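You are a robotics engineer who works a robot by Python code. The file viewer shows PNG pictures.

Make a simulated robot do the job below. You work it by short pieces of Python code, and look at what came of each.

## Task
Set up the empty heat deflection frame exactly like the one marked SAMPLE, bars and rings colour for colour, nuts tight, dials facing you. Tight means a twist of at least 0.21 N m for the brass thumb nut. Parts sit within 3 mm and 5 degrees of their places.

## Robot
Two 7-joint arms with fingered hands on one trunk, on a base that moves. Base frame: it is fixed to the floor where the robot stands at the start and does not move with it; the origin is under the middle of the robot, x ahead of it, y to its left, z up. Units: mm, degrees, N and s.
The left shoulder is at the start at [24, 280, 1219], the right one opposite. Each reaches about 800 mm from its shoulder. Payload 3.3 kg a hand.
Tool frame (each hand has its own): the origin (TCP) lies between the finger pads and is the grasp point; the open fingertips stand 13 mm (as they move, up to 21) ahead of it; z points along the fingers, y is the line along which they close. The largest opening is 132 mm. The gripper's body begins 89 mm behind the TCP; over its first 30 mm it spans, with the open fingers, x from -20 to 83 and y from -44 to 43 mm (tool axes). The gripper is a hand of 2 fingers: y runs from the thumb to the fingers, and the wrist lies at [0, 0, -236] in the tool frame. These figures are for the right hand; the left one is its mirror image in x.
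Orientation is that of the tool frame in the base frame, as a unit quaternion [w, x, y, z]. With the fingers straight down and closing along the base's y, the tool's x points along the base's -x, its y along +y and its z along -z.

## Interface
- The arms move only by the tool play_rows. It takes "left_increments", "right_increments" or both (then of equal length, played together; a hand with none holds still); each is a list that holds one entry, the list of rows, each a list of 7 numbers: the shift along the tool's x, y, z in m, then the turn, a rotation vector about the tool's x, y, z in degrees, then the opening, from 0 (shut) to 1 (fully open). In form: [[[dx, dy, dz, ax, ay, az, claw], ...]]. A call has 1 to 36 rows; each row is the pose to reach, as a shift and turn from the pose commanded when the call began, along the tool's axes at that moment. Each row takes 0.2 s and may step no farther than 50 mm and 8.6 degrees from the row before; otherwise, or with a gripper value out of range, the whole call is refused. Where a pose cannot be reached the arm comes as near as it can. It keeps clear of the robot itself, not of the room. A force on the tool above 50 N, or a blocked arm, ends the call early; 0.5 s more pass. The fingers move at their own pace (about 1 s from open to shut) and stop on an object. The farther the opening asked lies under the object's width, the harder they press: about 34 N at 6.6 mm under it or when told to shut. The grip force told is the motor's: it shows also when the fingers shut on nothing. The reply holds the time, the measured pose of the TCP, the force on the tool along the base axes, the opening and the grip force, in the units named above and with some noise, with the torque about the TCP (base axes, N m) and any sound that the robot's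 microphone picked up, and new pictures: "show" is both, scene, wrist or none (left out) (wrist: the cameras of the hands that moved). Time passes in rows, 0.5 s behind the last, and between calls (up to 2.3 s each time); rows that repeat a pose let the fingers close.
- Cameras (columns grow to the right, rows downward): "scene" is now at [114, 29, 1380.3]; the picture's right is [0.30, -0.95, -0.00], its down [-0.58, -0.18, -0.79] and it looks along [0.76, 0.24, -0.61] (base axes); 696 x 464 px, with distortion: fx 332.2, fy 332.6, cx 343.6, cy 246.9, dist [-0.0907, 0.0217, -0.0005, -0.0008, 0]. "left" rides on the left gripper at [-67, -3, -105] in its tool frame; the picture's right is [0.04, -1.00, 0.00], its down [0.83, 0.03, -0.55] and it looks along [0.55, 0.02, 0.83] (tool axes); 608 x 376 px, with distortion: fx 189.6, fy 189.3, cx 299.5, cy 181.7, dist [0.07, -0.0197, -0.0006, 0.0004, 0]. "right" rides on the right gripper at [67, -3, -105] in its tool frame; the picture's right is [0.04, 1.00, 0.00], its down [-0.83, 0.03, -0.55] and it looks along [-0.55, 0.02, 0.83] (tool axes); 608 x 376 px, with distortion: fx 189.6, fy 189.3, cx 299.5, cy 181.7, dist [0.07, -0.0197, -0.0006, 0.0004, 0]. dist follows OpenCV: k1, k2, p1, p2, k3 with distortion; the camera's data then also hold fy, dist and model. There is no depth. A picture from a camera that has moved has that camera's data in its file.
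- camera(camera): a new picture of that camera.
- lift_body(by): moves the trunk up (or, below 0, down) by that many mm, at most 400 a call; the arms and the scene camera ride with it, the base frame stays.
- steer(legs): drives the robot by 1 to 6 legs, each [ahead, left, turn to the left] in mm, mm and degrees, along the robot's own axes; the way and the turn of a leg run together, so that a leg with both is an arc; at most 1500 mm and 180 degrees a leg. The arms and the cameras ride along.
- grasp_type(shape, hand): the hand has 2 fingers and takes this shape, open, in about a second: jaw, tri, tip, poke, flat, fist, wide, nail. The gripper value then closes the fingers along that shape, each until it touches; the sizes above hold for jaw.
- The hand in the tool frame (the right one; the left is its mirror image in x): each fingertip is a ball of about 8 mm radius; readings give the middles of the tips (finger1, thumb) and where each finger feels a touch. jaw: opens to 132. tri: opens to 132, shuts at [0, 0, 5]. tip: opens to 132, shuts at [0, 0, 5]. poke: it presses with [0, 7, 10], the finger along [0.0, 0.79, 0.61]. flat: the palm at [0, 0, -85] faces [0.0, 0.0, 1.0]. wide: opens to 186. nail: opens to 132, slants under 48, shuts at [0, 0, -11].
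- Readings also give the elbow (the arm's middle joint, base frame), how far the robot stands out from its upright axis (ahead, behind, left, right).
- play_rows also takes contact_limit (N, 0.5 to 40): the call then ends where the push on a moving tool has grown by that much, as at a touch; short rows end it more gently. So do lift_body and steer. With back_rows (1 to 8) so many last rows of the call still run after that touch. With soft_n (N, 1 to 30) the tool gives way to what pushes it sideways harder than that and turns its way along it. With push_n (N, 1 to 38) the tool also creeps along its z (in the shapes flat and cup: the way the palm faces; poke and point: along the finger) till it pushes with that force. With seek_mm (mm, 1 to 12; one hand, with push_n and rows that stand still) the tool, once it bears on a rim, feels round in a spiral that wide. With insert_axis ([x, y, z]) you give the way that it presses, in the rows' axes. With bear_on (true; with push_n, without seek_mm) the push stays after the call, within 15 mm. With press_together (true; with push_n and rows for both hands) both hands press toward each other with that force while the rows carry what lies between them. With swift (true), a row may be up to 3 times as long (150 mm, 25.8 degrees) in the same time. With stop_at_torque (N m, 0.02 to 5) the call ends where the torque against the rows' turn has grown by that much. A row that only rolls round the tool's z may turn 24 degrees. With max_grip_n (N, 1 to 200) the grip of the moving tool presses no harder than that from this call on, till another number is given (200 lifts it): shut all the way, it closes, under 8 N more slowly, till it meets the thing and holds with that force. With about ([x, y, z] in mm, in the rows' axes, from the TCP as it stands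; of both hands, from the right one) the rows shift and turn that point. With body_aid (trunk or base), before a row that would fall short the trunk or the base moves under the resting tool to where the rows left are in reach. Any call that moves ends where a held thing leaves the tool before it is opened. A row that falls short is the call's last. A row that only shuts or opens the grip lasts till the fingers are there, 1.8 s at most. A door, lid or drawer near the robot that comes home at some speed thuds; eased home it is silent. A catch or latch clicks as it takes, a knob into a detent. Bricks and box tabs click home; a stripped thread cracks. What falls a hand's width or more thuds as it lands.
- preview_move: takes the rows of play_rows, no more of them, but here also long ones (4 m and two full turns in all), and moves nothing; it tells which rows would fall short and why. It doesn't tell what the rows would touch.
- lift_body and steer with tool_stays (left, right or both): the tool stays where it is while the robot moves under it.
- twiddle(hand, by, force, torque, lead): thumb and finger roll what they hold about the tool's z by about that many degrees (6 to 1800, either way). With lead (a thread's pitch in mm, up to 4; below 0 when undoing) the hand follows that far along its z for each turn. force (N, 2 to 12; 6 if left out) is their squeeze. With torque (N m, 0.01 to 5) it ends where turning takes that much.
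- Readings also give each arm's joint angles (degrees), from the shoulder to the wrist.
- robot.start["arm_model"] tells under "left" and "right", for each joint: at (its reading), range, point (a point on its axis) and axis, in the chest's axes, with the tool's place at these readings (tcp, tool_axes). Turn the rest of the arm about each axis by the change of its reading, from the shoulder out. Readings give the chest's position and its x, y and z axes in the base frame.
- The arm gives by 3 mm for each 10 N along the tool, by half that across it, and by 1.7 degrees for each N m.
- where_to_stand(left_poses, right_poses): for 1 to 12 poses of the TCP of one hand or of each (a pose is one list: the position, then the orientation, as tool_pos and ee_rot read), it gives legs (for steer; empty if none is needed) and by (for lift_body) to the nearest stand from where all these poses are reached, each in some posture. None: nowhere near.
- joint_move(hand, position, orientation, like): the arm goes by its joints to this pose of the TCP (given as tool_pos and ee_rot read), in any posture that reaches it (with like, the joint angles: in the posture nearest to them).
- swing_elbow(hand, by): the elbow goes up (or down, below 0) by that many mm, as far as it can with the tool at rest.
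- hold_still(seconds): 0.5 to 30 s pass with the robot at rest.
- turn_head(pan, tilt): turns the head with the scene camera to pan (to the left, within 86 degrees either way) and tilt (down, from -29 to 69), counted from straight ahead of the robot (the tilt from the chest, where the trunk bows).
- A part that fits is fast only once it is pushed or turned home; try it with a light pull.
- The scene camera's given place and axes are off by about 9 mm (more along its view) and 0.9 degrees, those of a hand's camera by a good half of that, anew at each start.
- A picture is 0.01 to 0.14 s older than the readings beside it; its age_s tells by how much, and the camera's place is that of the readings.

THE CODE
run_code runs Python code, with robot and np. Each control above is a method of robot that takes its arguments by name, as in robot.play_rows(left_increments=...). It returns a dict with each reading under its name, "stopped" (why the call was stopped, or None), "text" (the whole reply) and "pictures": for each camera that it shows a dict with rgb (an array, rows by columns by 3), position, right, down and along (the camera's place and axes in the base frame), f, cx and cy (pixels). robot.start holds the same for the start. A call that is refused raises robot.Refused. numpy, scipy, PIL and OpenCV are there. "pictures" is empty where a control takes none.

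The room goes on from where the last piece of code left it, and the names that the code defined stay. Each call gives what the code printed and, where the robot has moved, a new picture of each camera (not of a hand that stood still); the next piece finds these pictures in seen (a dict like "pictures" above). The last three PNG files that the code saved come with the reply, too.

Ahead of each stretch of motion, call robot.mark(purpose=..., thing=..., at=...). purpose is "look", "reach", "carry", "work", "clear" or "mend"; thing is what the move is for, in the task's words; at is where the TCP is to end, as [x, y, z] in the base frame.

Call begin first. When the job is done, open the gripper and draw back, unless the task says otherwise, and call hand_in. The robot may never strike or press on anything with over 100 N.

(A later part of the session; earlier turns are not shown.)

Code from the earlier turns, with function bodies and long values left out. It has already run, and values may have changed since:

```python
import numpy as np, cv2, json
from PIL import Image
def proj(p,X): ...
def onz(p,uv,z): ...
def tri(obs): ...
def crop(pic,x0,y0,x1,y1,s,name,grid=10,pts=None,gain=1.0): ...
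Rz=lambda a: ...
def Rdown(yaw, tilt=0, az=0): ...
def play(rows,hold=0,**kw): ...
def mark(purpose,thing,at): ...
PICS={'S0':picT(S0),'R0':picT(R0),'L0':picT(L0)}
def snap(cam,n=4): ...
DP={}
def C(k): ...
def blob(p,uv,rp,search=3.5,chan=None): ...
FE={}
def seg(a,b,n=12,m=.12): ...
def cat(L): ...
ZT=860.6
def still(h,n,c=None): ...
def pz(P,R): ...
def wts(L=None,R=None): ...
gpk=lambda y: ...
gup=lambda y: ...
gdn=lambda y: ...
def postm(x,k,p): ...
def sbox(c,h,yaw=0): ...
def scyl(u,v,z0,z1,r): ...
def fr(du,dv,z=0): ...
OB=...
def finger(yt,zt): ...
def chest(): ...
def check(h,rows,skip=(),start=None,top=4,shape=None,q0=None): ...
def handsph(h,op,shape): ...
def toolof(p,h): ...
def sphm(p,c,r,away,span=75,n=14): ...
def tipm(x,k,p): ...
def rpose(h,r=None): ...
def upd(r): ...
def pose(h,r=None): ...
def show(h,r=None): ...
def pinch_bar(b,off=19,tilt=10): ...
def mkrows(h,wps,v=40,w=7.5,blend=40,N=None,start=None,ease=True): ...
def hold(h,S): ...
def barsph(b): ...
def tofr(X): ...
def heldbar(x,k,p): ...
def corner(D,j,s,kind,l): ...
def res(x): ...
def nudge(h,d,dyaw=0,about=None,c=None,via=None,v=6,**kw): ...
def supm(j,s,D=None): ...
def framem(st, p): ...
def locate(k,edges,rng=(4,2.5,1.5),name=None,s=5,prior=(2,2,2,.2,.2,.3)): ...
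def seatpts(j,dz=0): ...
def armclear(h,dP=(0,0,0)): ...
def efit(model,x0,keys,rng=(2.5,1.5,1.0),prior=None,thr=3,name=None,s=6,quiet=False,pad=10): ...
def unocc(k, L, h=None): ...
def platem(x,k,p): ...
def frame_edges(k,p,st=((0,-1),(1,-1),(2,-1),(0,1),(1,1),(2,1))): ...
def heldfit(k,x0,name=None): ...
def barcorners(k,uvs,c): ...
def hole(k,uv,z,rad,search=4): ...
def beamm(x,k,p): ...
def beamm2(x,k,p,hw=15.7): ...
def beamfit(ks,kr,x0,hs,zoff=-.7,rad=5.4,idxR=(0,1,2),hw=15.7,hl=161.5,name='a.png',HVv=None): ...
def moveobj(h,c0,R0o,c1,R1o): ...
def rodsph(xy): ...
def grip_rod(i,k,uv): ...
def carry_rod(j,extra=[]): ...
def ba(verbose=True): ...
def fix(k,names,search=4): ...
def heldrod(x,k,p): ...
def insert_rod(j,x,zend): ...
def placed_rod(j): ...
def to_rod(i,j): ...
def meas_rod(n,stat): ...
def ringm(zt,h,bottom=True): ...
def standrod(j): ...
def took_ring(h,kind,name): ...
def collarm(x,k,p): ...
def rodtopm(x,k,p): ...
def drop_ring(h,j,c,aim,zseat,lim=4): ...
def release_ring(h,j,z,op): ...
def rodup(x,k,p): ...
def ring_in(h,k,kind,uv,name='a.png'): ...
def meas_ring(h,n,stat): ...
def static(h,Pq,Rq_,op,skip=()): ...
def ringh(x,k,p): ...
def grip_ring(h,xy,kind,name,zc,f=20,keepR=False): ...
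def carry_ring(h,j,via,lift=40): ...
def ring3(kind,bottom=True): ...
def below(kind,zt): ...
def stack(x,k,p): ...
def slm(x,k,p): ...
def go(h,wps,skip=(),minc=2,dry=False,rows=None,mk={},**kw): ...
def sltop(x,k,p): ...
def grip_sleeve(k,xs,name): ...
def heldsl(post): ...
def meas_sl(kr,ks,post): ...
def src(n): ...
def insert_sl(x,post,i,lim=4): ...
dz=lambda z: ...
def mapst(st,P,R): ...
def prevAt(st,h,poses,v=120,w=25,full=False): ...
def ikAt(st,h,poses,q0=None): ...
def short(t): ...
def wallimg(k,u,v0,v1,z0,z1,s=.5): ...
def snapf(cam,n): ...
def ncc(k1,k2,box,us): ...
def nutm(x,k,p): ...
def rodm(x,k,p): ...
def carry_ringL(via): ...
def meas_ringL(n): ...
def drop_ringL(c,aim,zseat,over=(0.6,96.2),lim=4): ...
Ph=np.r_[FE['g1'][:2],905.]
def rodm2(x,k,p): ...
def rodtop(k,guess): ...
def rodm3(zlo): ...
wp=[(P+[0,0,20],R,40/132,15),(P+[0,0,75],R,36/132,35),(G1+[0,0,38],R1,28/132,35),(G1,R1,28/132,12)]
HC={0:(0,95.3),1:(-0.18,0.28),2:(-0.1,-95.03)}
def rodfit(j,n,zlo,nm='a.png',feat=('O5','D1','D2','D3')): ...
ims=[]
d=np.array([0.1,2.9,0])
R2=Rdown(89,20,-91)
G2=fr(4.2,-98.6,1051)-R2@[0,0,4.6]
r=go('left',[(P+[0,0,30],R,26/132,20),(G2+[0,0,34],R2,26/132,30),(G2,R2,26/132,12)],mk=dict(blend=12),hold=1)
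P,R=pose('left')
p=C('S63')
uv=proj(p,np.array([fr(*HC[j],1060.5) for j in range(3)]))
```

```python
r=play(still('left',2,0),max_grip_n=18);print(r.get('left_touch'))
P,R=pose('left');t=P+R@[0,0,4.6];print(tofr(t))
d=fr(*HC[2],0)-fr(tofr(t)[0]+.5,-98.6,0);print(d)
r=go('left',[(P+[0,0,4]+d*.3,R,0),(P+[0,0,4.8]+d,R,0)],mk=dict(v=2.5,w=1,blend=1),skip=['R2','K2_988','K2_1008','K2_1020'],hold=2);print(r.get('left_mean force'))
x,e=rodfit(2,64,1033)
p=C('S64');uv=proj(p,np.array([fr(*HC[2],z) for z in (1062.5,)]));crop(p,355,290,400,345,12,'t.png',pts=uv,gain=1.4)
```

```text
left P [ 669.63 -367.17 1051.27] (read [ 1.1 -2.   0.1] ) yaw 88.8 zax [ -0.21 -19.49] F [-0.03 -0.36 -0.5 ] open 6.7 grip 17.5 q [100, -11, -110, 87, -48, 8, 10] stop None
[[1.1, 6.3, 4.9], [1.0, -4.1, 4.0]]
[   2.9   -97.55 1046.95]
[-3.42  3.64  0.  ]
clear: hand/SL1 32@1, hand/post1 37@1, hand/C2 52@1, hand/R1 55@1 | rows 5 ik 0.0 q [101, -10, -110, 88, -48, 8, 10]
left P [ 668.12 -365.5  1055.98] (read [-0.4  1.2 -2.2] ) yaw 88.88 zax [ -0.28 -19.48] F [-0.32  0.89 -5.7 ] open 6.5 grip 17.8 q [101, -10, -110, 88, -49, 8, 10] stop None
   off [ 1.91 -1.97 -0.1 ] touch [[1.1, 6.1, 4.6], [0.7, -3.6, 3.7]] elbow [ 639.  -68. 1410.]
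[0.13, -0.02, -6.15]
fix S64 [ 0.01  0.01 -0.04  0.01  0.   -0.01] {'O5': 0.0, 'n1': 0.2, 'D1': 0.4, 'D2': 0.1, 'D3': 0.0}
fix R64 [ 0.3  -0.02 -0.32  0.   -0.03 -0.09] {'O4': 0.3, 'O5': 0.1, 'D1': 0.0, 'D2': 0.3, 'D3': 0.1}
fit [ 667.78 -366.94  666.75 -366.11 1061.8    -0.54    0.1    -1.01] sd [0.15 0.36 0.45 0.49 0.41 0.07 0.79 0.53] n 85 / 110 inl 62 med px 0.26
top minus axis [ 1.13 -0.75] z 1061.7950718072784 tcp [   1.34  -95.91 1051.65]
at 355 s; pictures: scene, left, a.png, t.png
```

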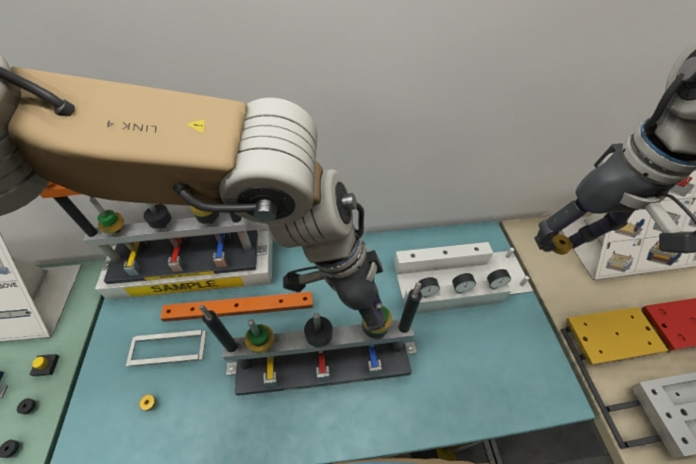

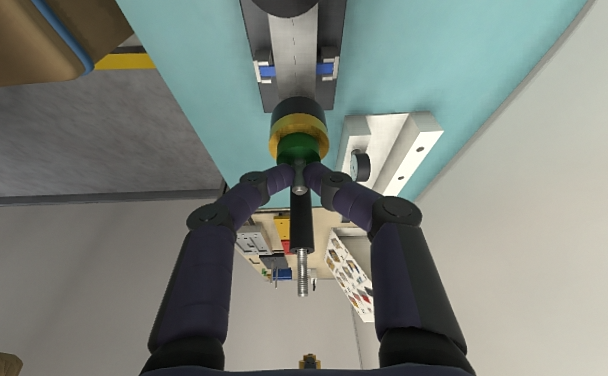

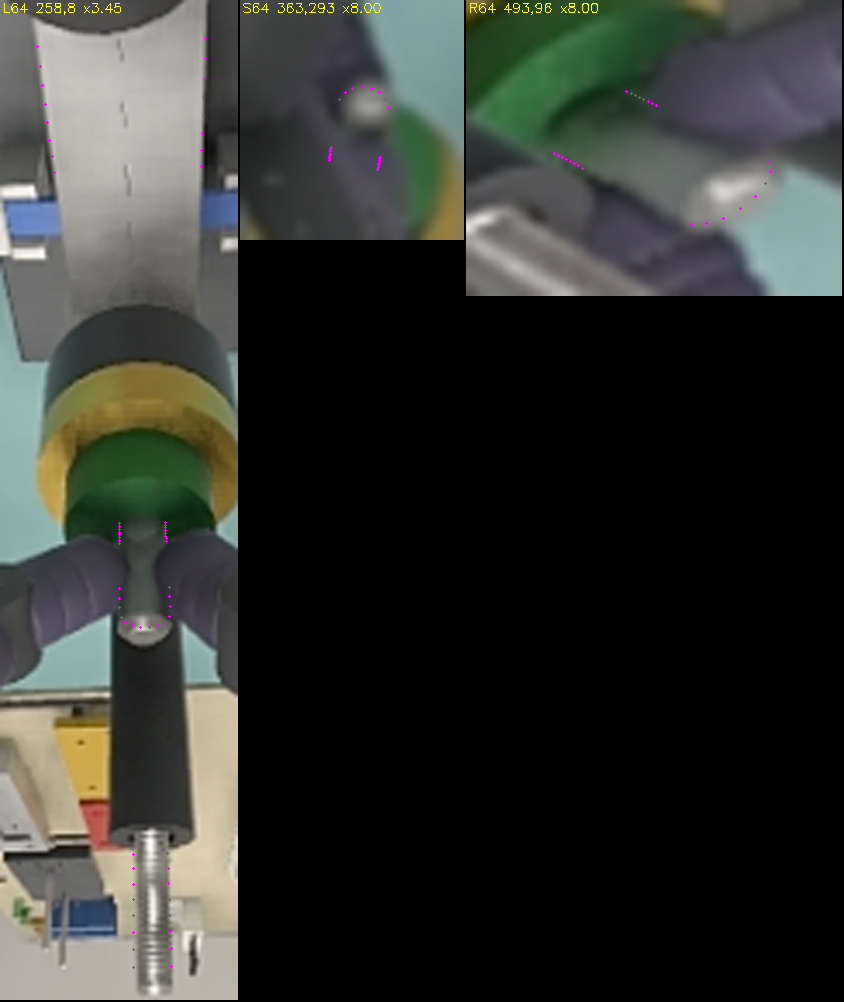

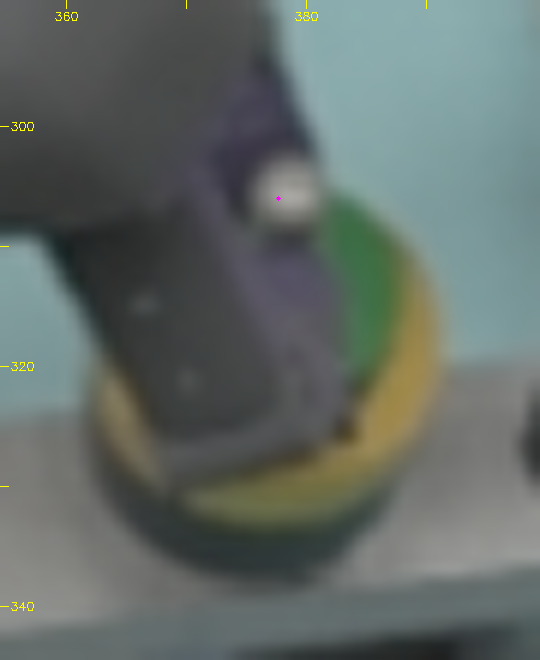

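```python
P,R=pose('left');d=np.array([-1.3,1.3,0])
r=go('left',[(P+d,R,0),(P+d+[0,0,-4.6],R,0)],mk=dict(v=2,w=1,blend=.5),skip=['R2','K2_988','K2_1008','K2_1020'],hold=2);print(r.get('left_mean force'))
assert r['left_mean force'][2]>-2
r=play(still('left',2,26/132));OB['R2']=scyl(*fr(*HC[2],0)[:2],900,1060.5,5)
x,e=rodfit(2,65,1033)
p=C('S65');uv=proj(p,np.array([fr(*HC[j],1060.5) for j in range(3)]));crop(p,230,280,410,360,8,'t.png',pts=uv,gain=1.4)
P,R=pose('left');RB=Rdown(88.44);BC=(FE['O1']+FE['O5']+FE['O2']+FE['O4']+FE['O3'])/5;print(BC)
Ph=np.r_[BC[:2],905.]
wp=[(P+[0,0,30],R,26/132,20),(np.array([715,-300,1120.]),Rdown(89,10,-91),36/132,40),(np.array([795,-140,1060.]),RB,44/132,45),(Ph,RB,44/132,25),(Ph-[0,0,32],RB,44/132,12)]
go('left',wp,mk=dict(blend=25),skip=['orange',('hand','table')],dry=True)
```

```text
clear: hand/SL1 34@1, hand/post1 39@1, hand/C2 52@5, hand/R1 55@5 | rows 5 ik 0.1 q [100, -10, -111, 87, -48, 8, 10]
left P [ 666.12 -361.9  1053.01] (read [ 1.1 -0.5 -0.8] ) yaw 88.73 zax [ -0.22 -19.45] F [ 0.33 -0.39 -5.5 ] open 6.4 grip 18.3 q [102, -10, -111, 90, -47, 8, 12] stop None
   off [-0.7   2.3   1.63] touch [[1.5, 5.8, 4.3], [0.7, -3.7, 3.9]] elbow [ 642.  -68. 1413.]
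[0.3, 0.01, -5.78]
Traceback (most recent call last):
  File "code152", line 3, in <module>
    assert r['left_mean force'][2]>-2
           ^^^^^^^^^^^^^^^^^^^^^^^^^^
AssertionError
at 357 s; pictures: scene
```

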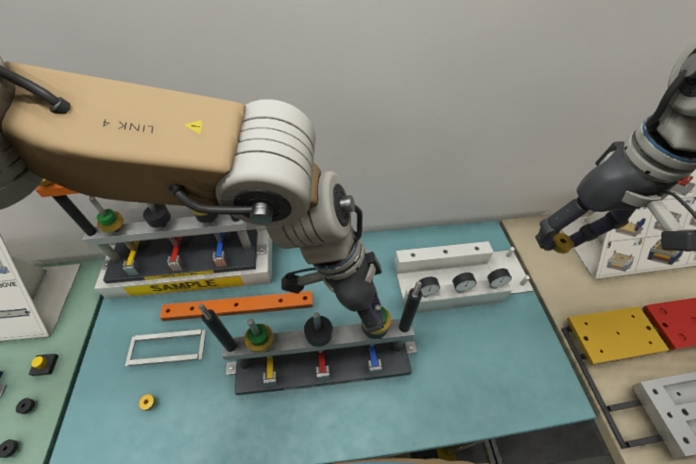

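```python
x,e=rodfit(2,65,1033)
p=C('S65');uv=proj(p,np.array([fr(*HC[2],z) for z in (1061.5,)]));crop(p,355,290,400,345,12,'t.png',pts=uv,gain=1.4)
```

```text
fix S65 [ 0.01  0.02 -0.04  0.01  0.   -0.  ] {'O5': 0.0, 'n1': 0.2, 'D1': 0.4, 'D2': 0.2, 'D3': 0.2}
fix R65 [ 0.3  -0.02 -0.23  0.   -0.03 -0.08] {'O4': 0.3, 'O5': 0.2, 'D1': 0.0, 'D2': 0.3, 'D3': 0.1}
fit [ 665.44 -364.51  666.85 -366.15 1060.33   -0.36   -0.71   -0.25] sd [0.16 0.34 0.44 0.5  0.34 0.09 0.78 0.54] n 88 / 110 inl 68 med px 0.32
top minus axis [-1.27  1.62] z 1060.328029972131 tcp [  -0.73  -92.35 1048.68]
at 357 s; pictures: a.png, t.png
```

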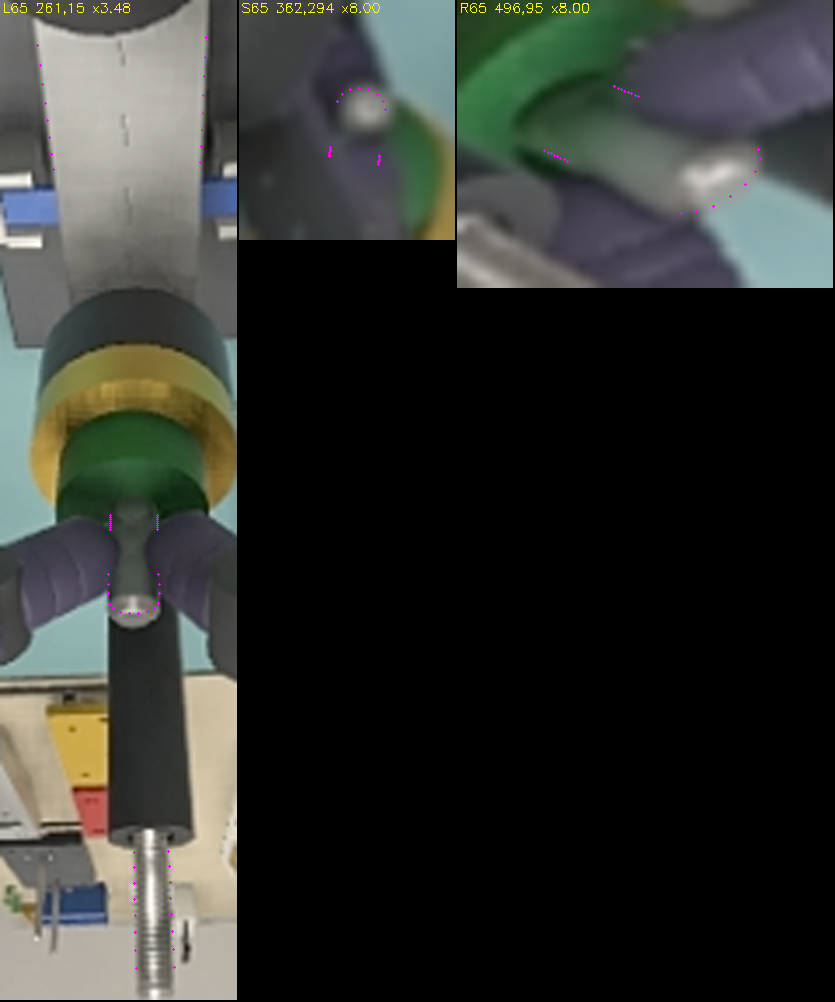

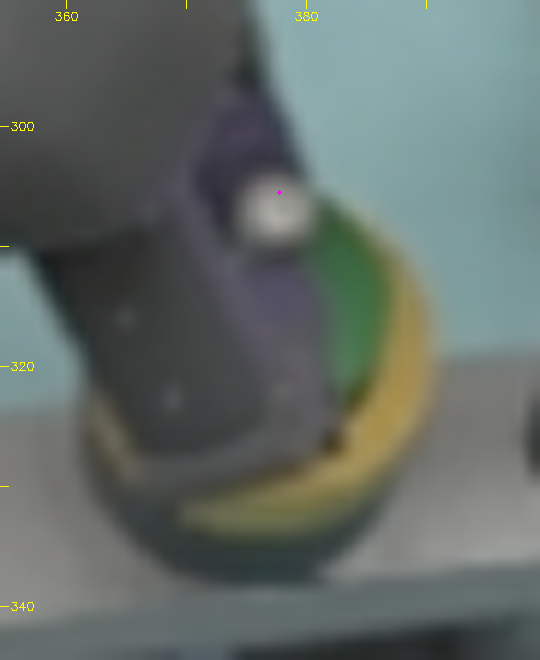

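```python
P,R=pose('left');d=np.array([.6,-.6,0])
r=go('left',[(P+d+[0,0,-3.0],R,0)],mk=dict(v=2,w=1,blend=.5),skip=['R2','K2_988','K2_1008','K2_1020'],hold=2);print(r.get('left_mean force'))
assert r['left_mean force'][2]>-3.5
r=play(still('left',2,26/132));OB['R2']=scyl(*fr(*HC[2],0)[:2],900,1060.5,5)
x,e=rodfit(2,66,1033)
p=C('S66');uv=proj(p,np.array([fr(*HC[j],1060.5) for j in range(3)]));crop(p,230,280,410,360,8,'t.png',pts=uv,gain=1.4)
P,R=pose('left');RB=Rdown(88.44);BC=(FE['O1']+FE['O5']+FE['O2']+FE['O4']+FE['O3'])/5;print(BC)
Ph=np.r_[BC[:2],905.]
wp=[(P+[0,0,30],R,26/132,20),(np.array([715,-300,1120.]),Rdown(89,10,-91),36/132,40),(np.array([795,-140,1060.]),RB,44/132,45),(Ph,RB,44/132,25),(Ph-[0,0,32],RB,44/132,12)]
go('left',wp,mk=dict(blend=25),skip=['orange',('hand','table')],dry=True)
```

```text
clear: hand/SL1 37@3, hand/post1 42@3, hand/C2 50@3, hand/R1 54@3 | rows 3 ik 0.1 q [101, -10, -112, 88, -47, 8, 10]
left P [ 665.97 -363.28 1052.78] (read [ 0.8 -1.9 -1.2] ) yaw 88.8 zax [ -0.19 -19.6 ] F [ 0.97  0.26 -0.1 ] open 6.5 grip 17.9 q [102, -10, -111, 89, -47, 8, 11] stop None
   off [-0.75 -0.78  2.76] touch [[1.1, 5.8, 5.1], [0.6, -3.6, 4.6]] elbow [ 639.  -68. 1411.]
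[-0.12, 0.33, -0.65]
left P [ 666.22 -362.39 1051.26] (read [-0.7  0.2  0.2] ) yaw 88.95 zax [ -0.26 -19.47] F [ 0.26  0.81 -0.6 ] open 26.4 grip 0.0 q [102, -10, -111, 89, -47, 8, 11] stop None
fix S66 [ 0.01  0.03 -0.04  0.01  0.   -0.  ] {'O5': 0.1, 'n1': 0.2, 'D1': 0.4, 'D2': 0.1, 'D3': 0.2}
fix R66 [ 0.36 -0.1  -0.26  0.   -0.03 -0.07] {'O4': 0.2, 'O5': 0.1, 'D1': 0.1, 'D2': 0.3, 'D3': 0.1}
fit [ 665.9  -362.66  666.98 -366.09 1056.65    0.23    0.76   -0.81] sd [0.16 0.46 0.44 0.49 0.38 0.09 0.78 0.59] n 90 / 110 inl 63 med px 0.28
top minus axis [-0.84  3.48] z 1056.6453859986498 tcp [  -0.62  -92.83 1046.94]
[ 804.18 -100.25  875.64]
clear: hand/smpBase -2@19, hand/smpLow -1@17, hand/R2 8@1, hand/K2_1020 8@1 | rows 19 ik 0.2 q [81, -3, -144, 47, -41, 25, -25]
at 360 s; pictures: scene, left, a.png, t.png
```

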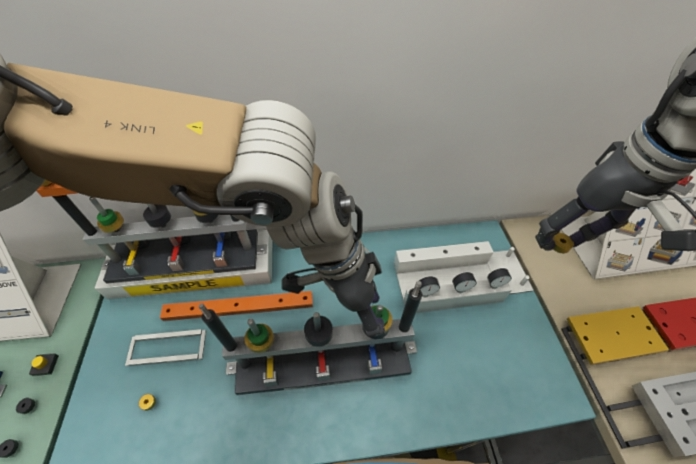

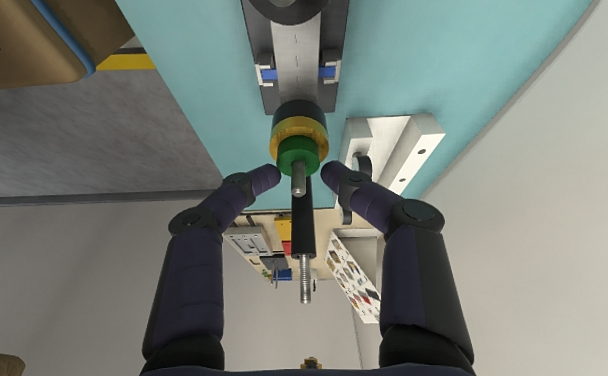

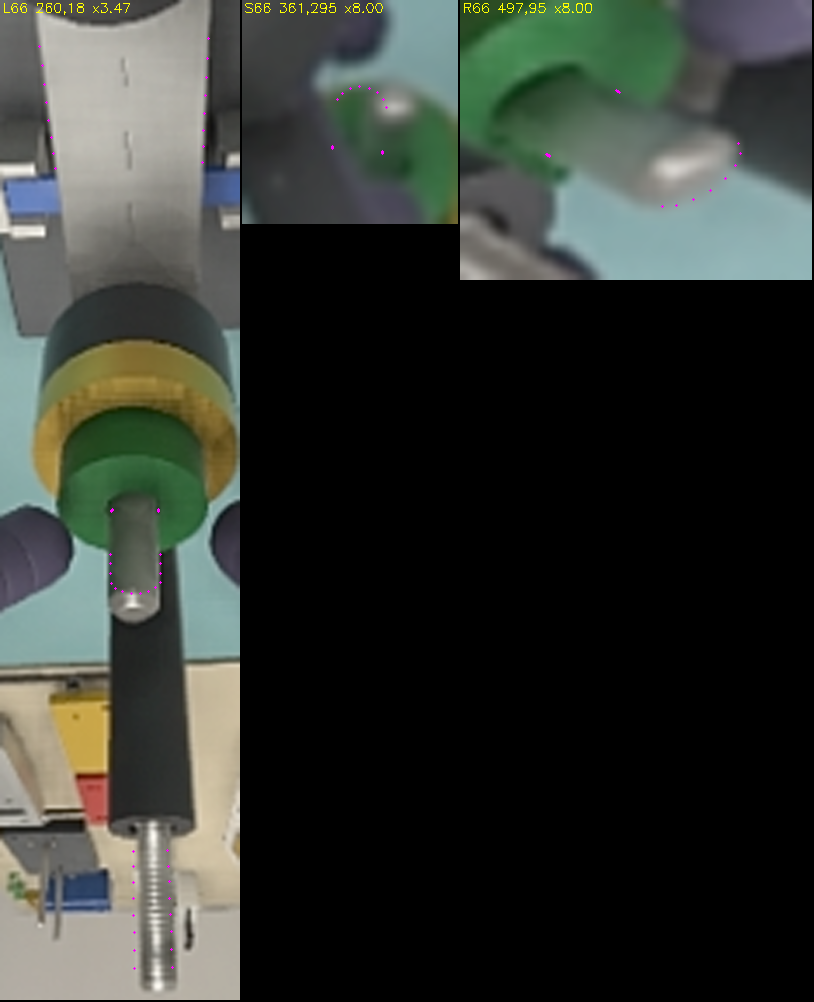

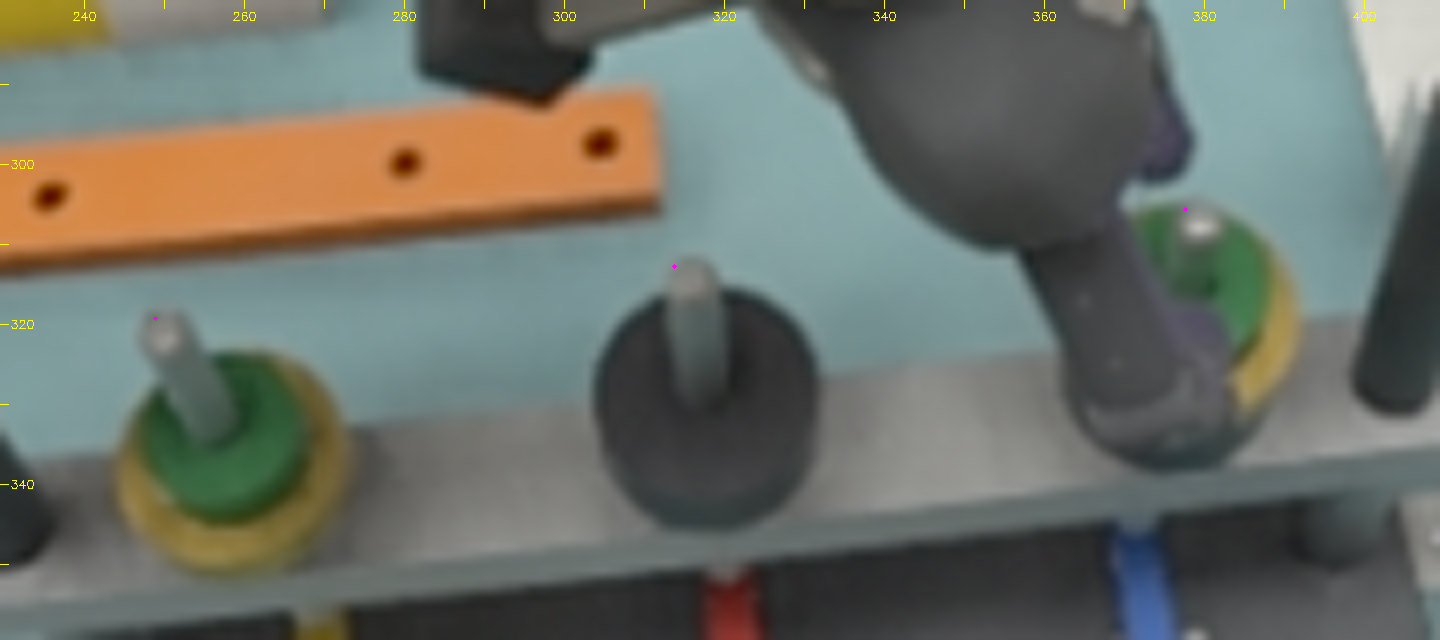

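```python
for n in ('smpBase','smpLow','smpUp','orange','white'):
    print(n,[np.round(c.cell_contents,1).tolist() for c in OB[n].__closure__ if np.ndim(c.cell_contents)==1])
print(np.round(handsph('left',36,'jaw')[:18],0).tolist())
p=C('L54');crop(p,400,0,608,260,5,'a.png')
p=C('R52');crop(p,430,120,608,330,6,'b.png')
p=C('S52');crop(p,90,200,330,330,6,'c.png')
```

```text
smpBase [[917.0, 15.0, 883.0], [57.0, 195.0, 23.0]]
smpLow [[917.0, 15.0, 930.0], [52.0, 165.0, 25.0]]
smpUp [[917.0, 15.0, 1060.0], [22.0, 168.0, 150.0]]
orange [[804.0, -100.3, 868.6], [13.0, 164.0, 8.0]]
white [[708.0, 13.0, 863.6], [36.0, 72.0, 3.0]]
[[0.0, 30.0, -90.0, 13.0], [0.0, 33.0, -81.0, 13.0], [0.0, 36.0, -73.0, 12.0], [0.0, 40.0, -64.0, 12.0], [0.0, 43.0, -56.0, 12.0], [0.0, 46.0, -47.0, 12.0], [0.0, 46.0, -47.0, 12.0], [0.0, 45.0, -41.0, 11.0], [0.0, 43.0, -34.0, 11.0], [0.0, 42.0, -28.0, 10.0], [0.0, 40.0, -21.0, 10.0], [0.0, 38.0, -14.0, 10.0], [0.0, 38.0, -14.0, 10.0], [0.0, 36.0, -10.0, 9.0], [0.0, 34.0, -7.0, 9.0], [0.0, 31.0, -3.0, 9.0], [0.0, 29.0, 1.0, 8.0], [0.0, 26.0, 5.0, 8.0]]
at 360 s; pictures: a.png, b.png, c.png
```

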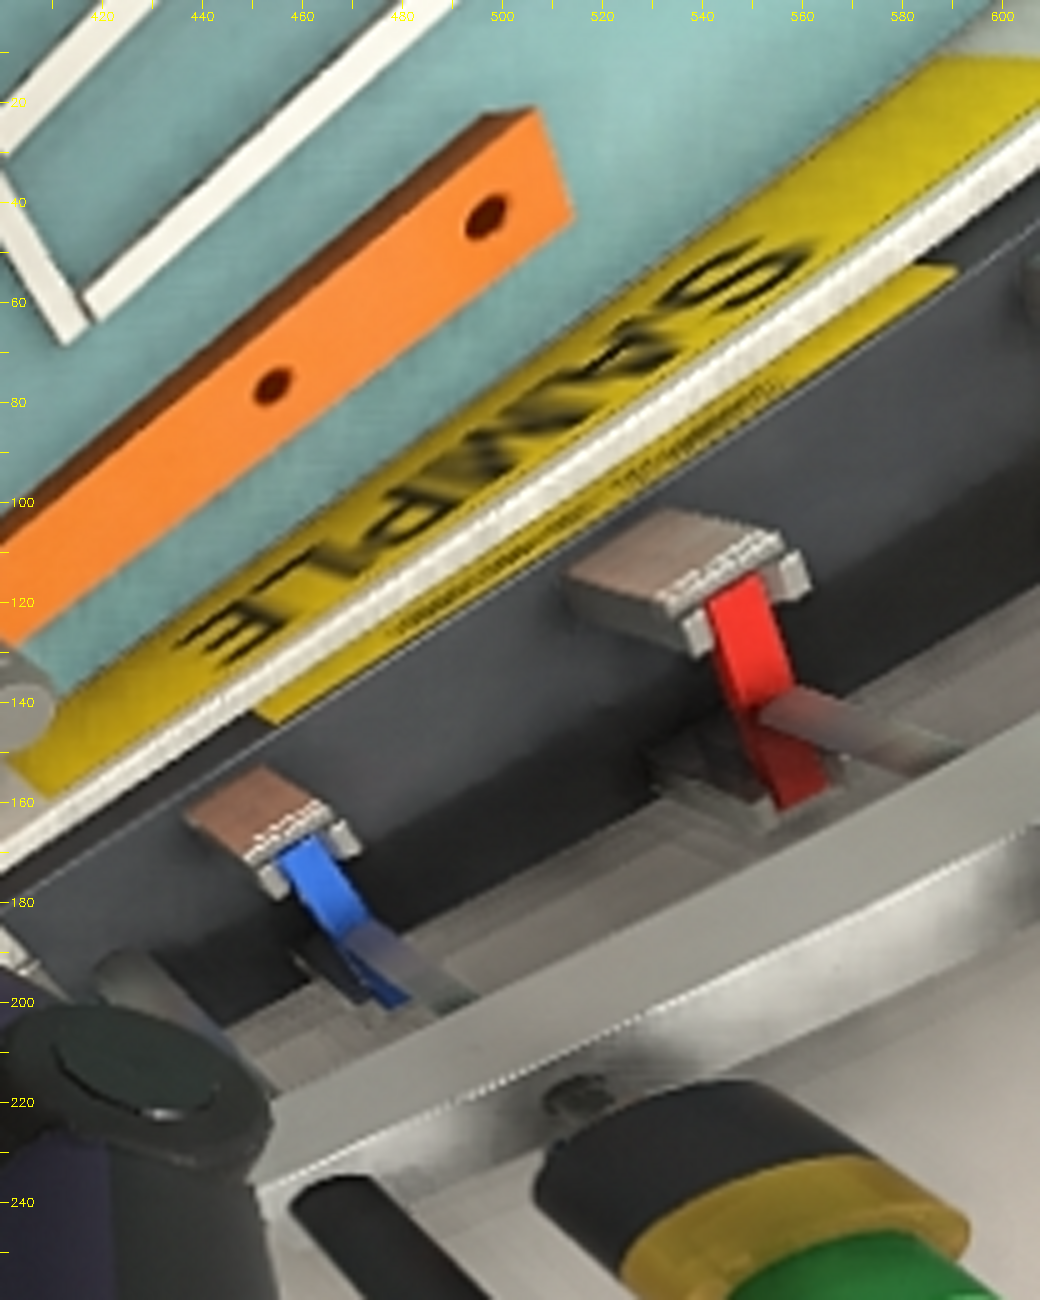

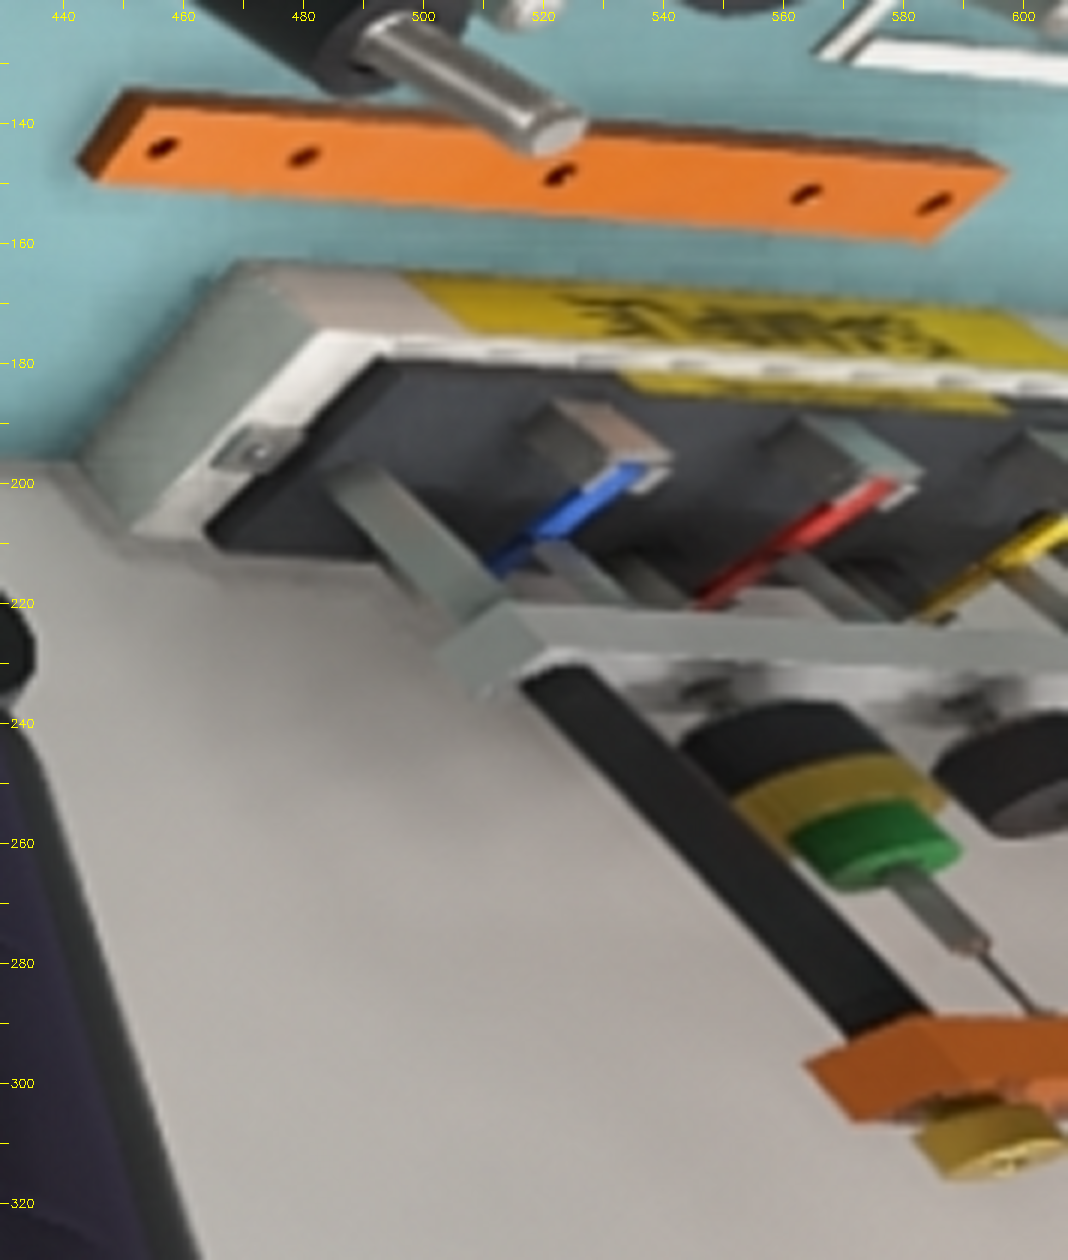

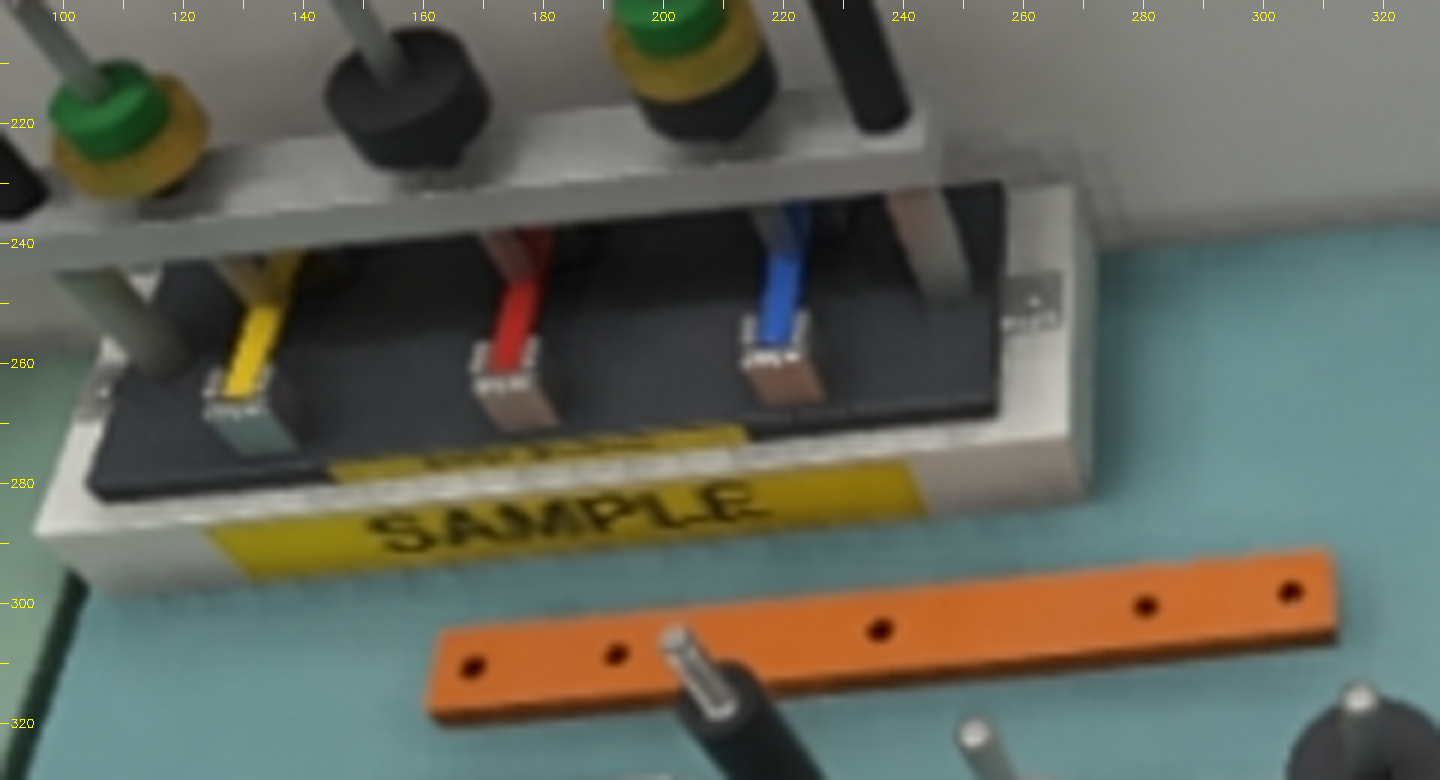

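```python
S_,R_,L_=C('S52'),C('R52'),C('L54')
print('plinth top FR',tri([(S_,(267,271.3)),(R_,(483,174.5))]),'bottom',onz(S_,np.array([270.5,282.5]),ZT),onz(R_,np.array([471,163.]),ZT))
print('plinth front bottom',onz(S_,np.array([[243.5,285.5],[132,296.]]),ZT),onz(L_,np.array([[585,10.5],[420,135.]]),ZT))
print('plate top FR',tri([(S_,(255.3,265.8)),(R_,(495,180.8))]))
print('support blue top front',tri([(S_,(218.5,259.3)),(L_,(456.5,166))]))
print('orange beam smp',tri([(R_,(584,289)),(S_,(229,169.5))]))
def obm(x,k,p):
    c=np.array([x[0],x[1],x[2]]);Q=Rz(x[3]);hw,hl=x[4],x[5];f=lambda a,b,z=0:c+Q@[a,b,z]
    L=[seg(f(hw,-hl),f(hw,hl),16),seg(f(-hw,-hl),f(-hw,hl),16),seg(f(-hw,-hl,ZT-x[2]),f(-hw,hl,ZT-x[2]),16),seg(f(-hw,hl),f(hw,hl),5),seg(f(-hw,-hl),f(hw,-hl),5)]
    return L
xo=efit(obm,[804.2,-100.25,875.9,-1.56,15,161.5],['S52','R52','L54','L52'],rng=(2.5,1.5,1),name='a.png',s=4)
```

```text
plinth top FR (array([ 857.95, -172.73,  907.85]), [[0.0, 0.5], [-0.1, 0.4]]) bottom [ 859.84 -171.66  860.6 ] [ 858.01 -168.51  860.6 ]
plinth front bottom [[ 860.26 -109.9   860.6 ]
 [ 866.2   148.58  860.6 ]] [[863.39 148.94 860.6 ]
 [863.41 -74.19 860.6 ]]
plate top FR (array([ 865.73, -150.03,  920.77]), [[0.0, 0.9], [-0.2, 0.8]])
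support blue top front (array([871.98, -79.67, 953.85]), [[-0.3, -0.2], [-0.6, -0.0]])
orange beam smp (array([ 901.52, -151.76, 1144.72]), [[-0.5, 5.6], [-0.4, 5.1]])
fit [ 804.53 -100.19  875.75   -1.58   16.25  162.76] sd [0.15 0.23 0.29 0.06 0.1  0.19] n 219 / 232 inl 213 med px 0.12
at 360 s; pictures: a.png
```

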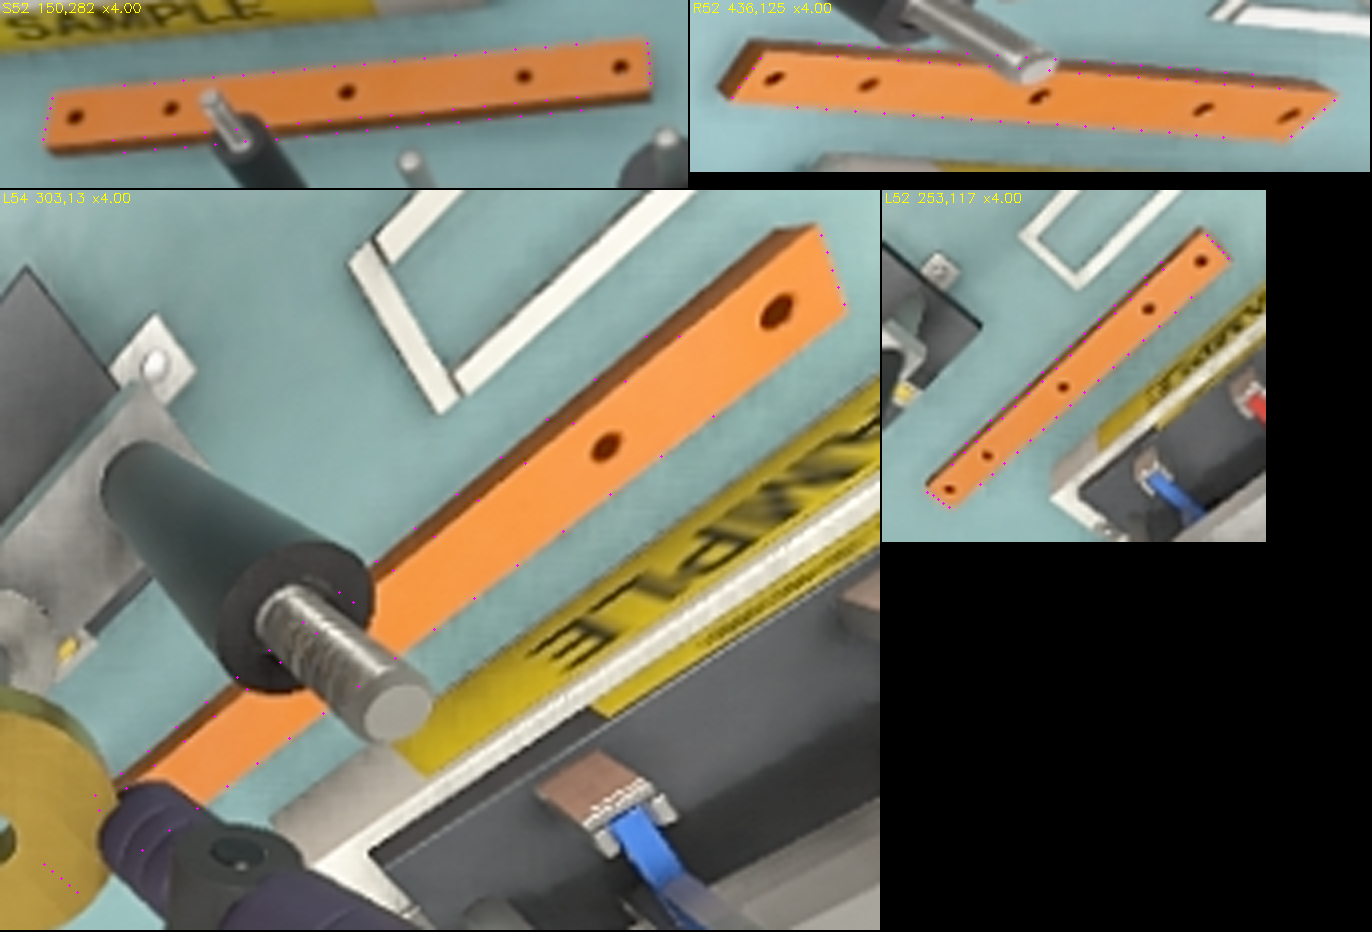

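```python
OB['smpBase']=sbox([917,15,884],[56,188,24],-1.0);OB['smpLow']=sbox([917,15,914],[48.5,166,7],-1.0)
for j,vv in enumerate((110.7,15.3,-80)):OB['smpSup%d'%j]=sbox([917+(vv-15)*.017,vv,937],[43.5,11,17],-1.0)
OB['orange']=sbox([804.5,-100.2,868.2],[16.25,162.8,7.6],-1.58)
RB=Rdown(88.42)
for op,du in ((42,0),(56,-7),(64,-11),(72,-15),(80,-19),(28,-5),(28,-8),(28,0)):
    for dz in (0,10,25):
        print(op,du,dz,end=' ');static('left',np.array([804.5+du,-100.2,874.6+dz]),RB,op,skip=['table']+(['orange'] if op<40 else []))
```

```text
42 0 0 [(-0.7, 'smpBase'), (3.2, 'smpLow'), (4.4, 'orange'), (11.3, 'smpSup2')]
42 0 10 [(1.9, 'smpBase'), (5.0, 'orange'), (5.6, 'smpLow'), (11.3, 'smpSup2')]
42 0 25 [(5.9, 'smpBase'), (9.6, 'smpLow'), (11.3, 'smpSup2'), (14.5, 'orange')]
56 -7 0 [(2.4, 'smpBase'), (4.8, 'orange'), (7.3, 'smpLow'), (14.9, 'smpSup2')]
56 -7 10 [(4.5, 'smpBase'), (5.3, 'orange'), (9.3, 'smpLow'), (14.9, 'smpSup2')]
56 -7 25 [(7.5, 'smpBase'), (12.2, 'smpLow'), (14.7, 'orange'), (14.9, 'smpSup2')]
64 -11 0 [(4.5, 'smpBase'), (4.9, 'orange'), (10.1, 'smpLow'), (17.2, 'plate')]
64 -11 10 [(5.4, 'orange'), (6.1, 'smpBase'), (11.7, 'smpLow'), (17.4, 'smpSup2')]
64 -11 25 [(8.7, 'smpBase'), (13.6, 'smpLow'), (14.8, 'orange'), (17.4, 'smpSup2')]
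72 -15 0 [(4.8, 'orange'), (6.8, 'smpBase'), (11.4, 'plate'), (13.1, 'smpLow')]
72 -15 10 [(5.4, 'orange'), (7.7, 'smpBase'), (14.0, 'smpLow'), (15.1, 'plate')]
72 -15 25 [(10.1, 'smpBase'), (14.8, 'orange'), (15.3, 'smpLow'), (20.1, 'smpSup2')]
80 -19 0 [(4.5, 'orange'), (5.9, 'plate'), (9.4, 'smpBase'), (16.3, 'smpLow')]
80 -19 10 [(5.0, 'orange'), (8.8, 'plate'), (9.7, 'smpBase'), (16.6, 'smpLow')]
80 -19 25 [(11.8, 'smpBase'), (14.6, 'orange'), (17.3, 'smpLow'), (17.6, 'plate')]
28 -5 0 [(7.7, 'smpBase'), (11.7, 'smpLow'), (19.1, 'smpSup2'), (34.4, 'plate')]
28 -5 10 [(11.2, 'smpBase'), (13.9, 'smpLow'), (19.1, 'smpSup2'), (37.8, 'smpUp')]
28 -5 25 [(16.1, 'smpBase'), (18.8, 'smpLow'), (19.1, 'smpSup2'), (37.8, 'smpUp')]
28 -8 0 [(10.5, 'smpBase'), (14.7, 'smpLow'), (21.9, 'smpSup2'), (31.6, 'plate')]
28 -8 10 [(13.9, 'smpBase'), (16.6, 'smpLow'), (21.9, 'smpSup2'), (36.0, 'plate')]
28 -8 25 [(18.9, 'smpBase'), (21.6, 'smpLow'), (21.9, 'smpSup2'), (40.8, 'smpUp')]
28 0 0 [(3.1, 'smpBase'), (6.7, 'smpLow'), (14.5, 'smpSup2'), (32.8, 'smpUp')]
28 0 10 [(6.4, 'smpBase'), (9.3, 'smpLow'), (14.5, 'smpSup2'), (32.8, 'smpUp')]
28 0 25 [(11.3, 'smpBase'), (14.2, 'smpLow'), (14.5, 'smpSup2'), (32.8, 'smpUp')]
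at 360 s; pictures: none, as the robot has not moved
```

```python
P,R=pose('left');Ph=np.array([804.5-17,-100.2,906.])
mark('reach','orange beam',[790.5,-100.2,875])
wp=[(P+[0,0,30],R,26/132,20),(np.array([715,-300,1120.]),Rdown(89,10,-91),45/132,40),(np.array([778,-140,1060.]),RB,70/132,45),(Ph,RB,70/132,25)]
r=go('left',wp,mk=dict(blend=25),hold=1)
PICS['L67']=snap('left');PICS['S67']=snap('scene');fix('L67',['O1','O2','O3','O4','O5']);fix('S67',['O4','O5','n1','D1','D2','D3'])
def plm(x,k,p):return [seg((x[0],-60,ZT+47.2),(x[0]-1.9,-168,ZT+47.2),16)]
x=efit(plm,[860],['L67'],rng=(3,2,1),name='a.png',s=5,pad=40)
```

```text
clear: hand/R2 8@1, hand/K2_1020 8@1, hand/smpBase 15@16, hand/smpLow 19@16 | rows 16 ik 0.2 q [89, 2, -139, 63, -44, 18, -22]
left P [ 786.7  -100.85  903.92] (read [-0.2 -0.3 -1.2] ) yaw 88.26 zax [0.02 0.03] F [0.06 0.72 0.2 ] open 69.0 grip 0.1 q [84, 5, -126, 61, -55, 11, -31] stop None
   off [-0.8  -0.65 -2.08] touch None elbow [ 648.   11. 1319.]
fix L67 [ 0.98  0.85 -0.14  0.   -0.02  0.05] {'O3': 0.1, 'O4': 0.2, 'O5': 0.2}
fix S67 [ 0.02  0.01 -0.07  0.01  0.   -0.01] {'O4': 0.2, 'O5': 0.1, 'n1': 0.2, 'D1': 0.3, 'D2': 0.2, 'D3': 0.2}
fit [859.74] sd [0.09] n 10 / 16 inl 9 med px 0.09
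at 363 s; pictures: scene, left, a.png
```

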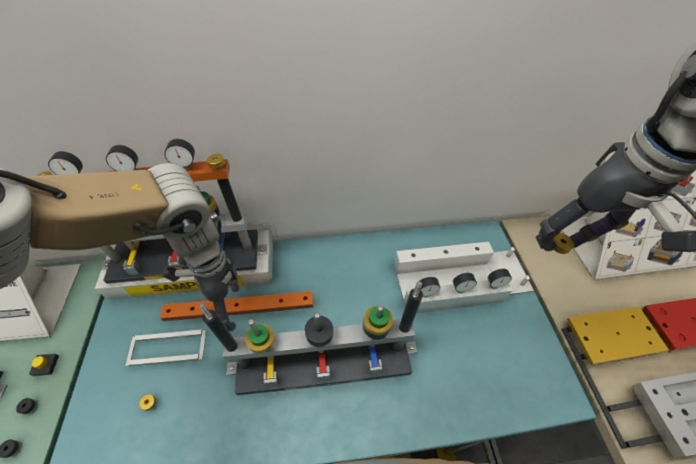

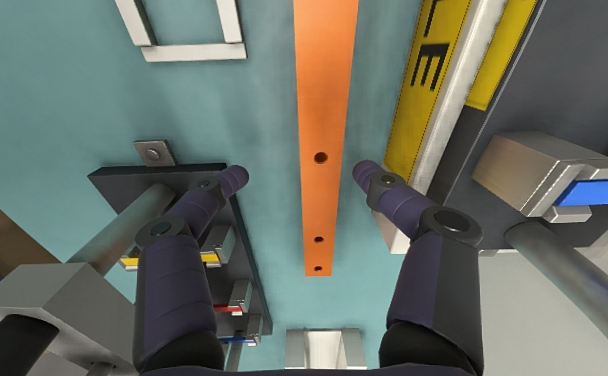

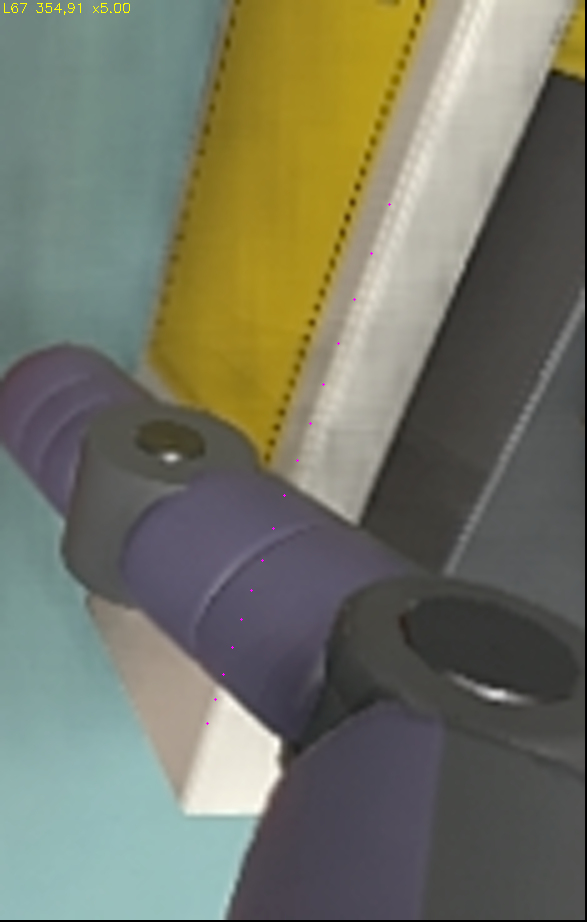

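```python
Pg=np.array([789.2,-101.0,ZT+9.9+4.6])
r=go('left',[(Pg+[0,0,18],RB,70/132),(Pg,RB,70/132)],mk=dict(v=5,w=3,blend=4),skip=['table'],contact_limit=5)
P,R=pose('left');assert P[2]<Pg[2]+3
rows=mkrows('left',[(P+[6,0,0],R,38/132)],v=3);rows=np.r_[rows,rows[-1:],rows[-1:]];rows[-2:,6]=0
r=play({'left':rows},max_grip_n=200);print(r.get('left_touch'),r['left_fingertips'])
PICS['L68']=snap('left');PICS['S68']=snap('scene');PICS['R68']=snap('right');fix('S68',['n1','D1','D2','D3']);fix('R68',['D1','D2','D3'])
xo=efit(lambda x,k,p:obm([*x[:4],16.25,162.76],k,p),[798,-100.2,875.75,-1.58],['S68','R68','L68'],rng=(4,2.5,1.5,1),name='a.png',s=3)
```

```text
clear: hand/orange 4@6, hand/smpBase 8@8, hand/plate 12@8, hand/smpLow 14@8 | rows 8 ik 0.2 q [79, 1, -129, 51, -52, 14, -34]
left P [ 791.02 -101.43  876.32] (read [-0.3 -1.6 -2.1] ) yaw 88.36 zax [-0.   -0.05] F [ 0.17 -0.26  0.8 ] open 69.0 grip 0.0 q [79, 3, -124, 52, -55, 11, -36] stop None
   off [ 1.82 -0.43  1.22] touch None elbow [ 643.   -0. 1288.]
left P [ 797.03 -103.43  875.1 ] (read [-1.3  0.2 -1.5] ) yaw 88.35 zax [-0.08 -0.02] F [-0.01 -0.5   0.4 ] open 30.3 grip 34.0 q [78, 1, -125, 48, -54, 13, -37] stop None
[[-0.3, 13.4, 4.1], [0.3, -18.1, 2.7]] [[0.0, 18.5, 4.0], [-0.5, -23.0, 2.6]]
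fix S68 [ 0.    0.01 -0.05  0.01  0.01 -0.  ] {'n1': 0.2, 'D1': 0.4, 'D2': 0.1, 'D3': 0.0}
fix R68 [ 0.35 -0.18 -0.08 -0.01 -0.02 -0.01] {'D1': 0.1, 'D2': 0.2, 'D3': 0.1}
fit [799.47 -99.89 875.84  -1.65] sd [0.06 0.32 0.23 0.05] n 122 / 174 inl 118 med px 0.13
at 368 s; pictures: scene, left, a.png
```

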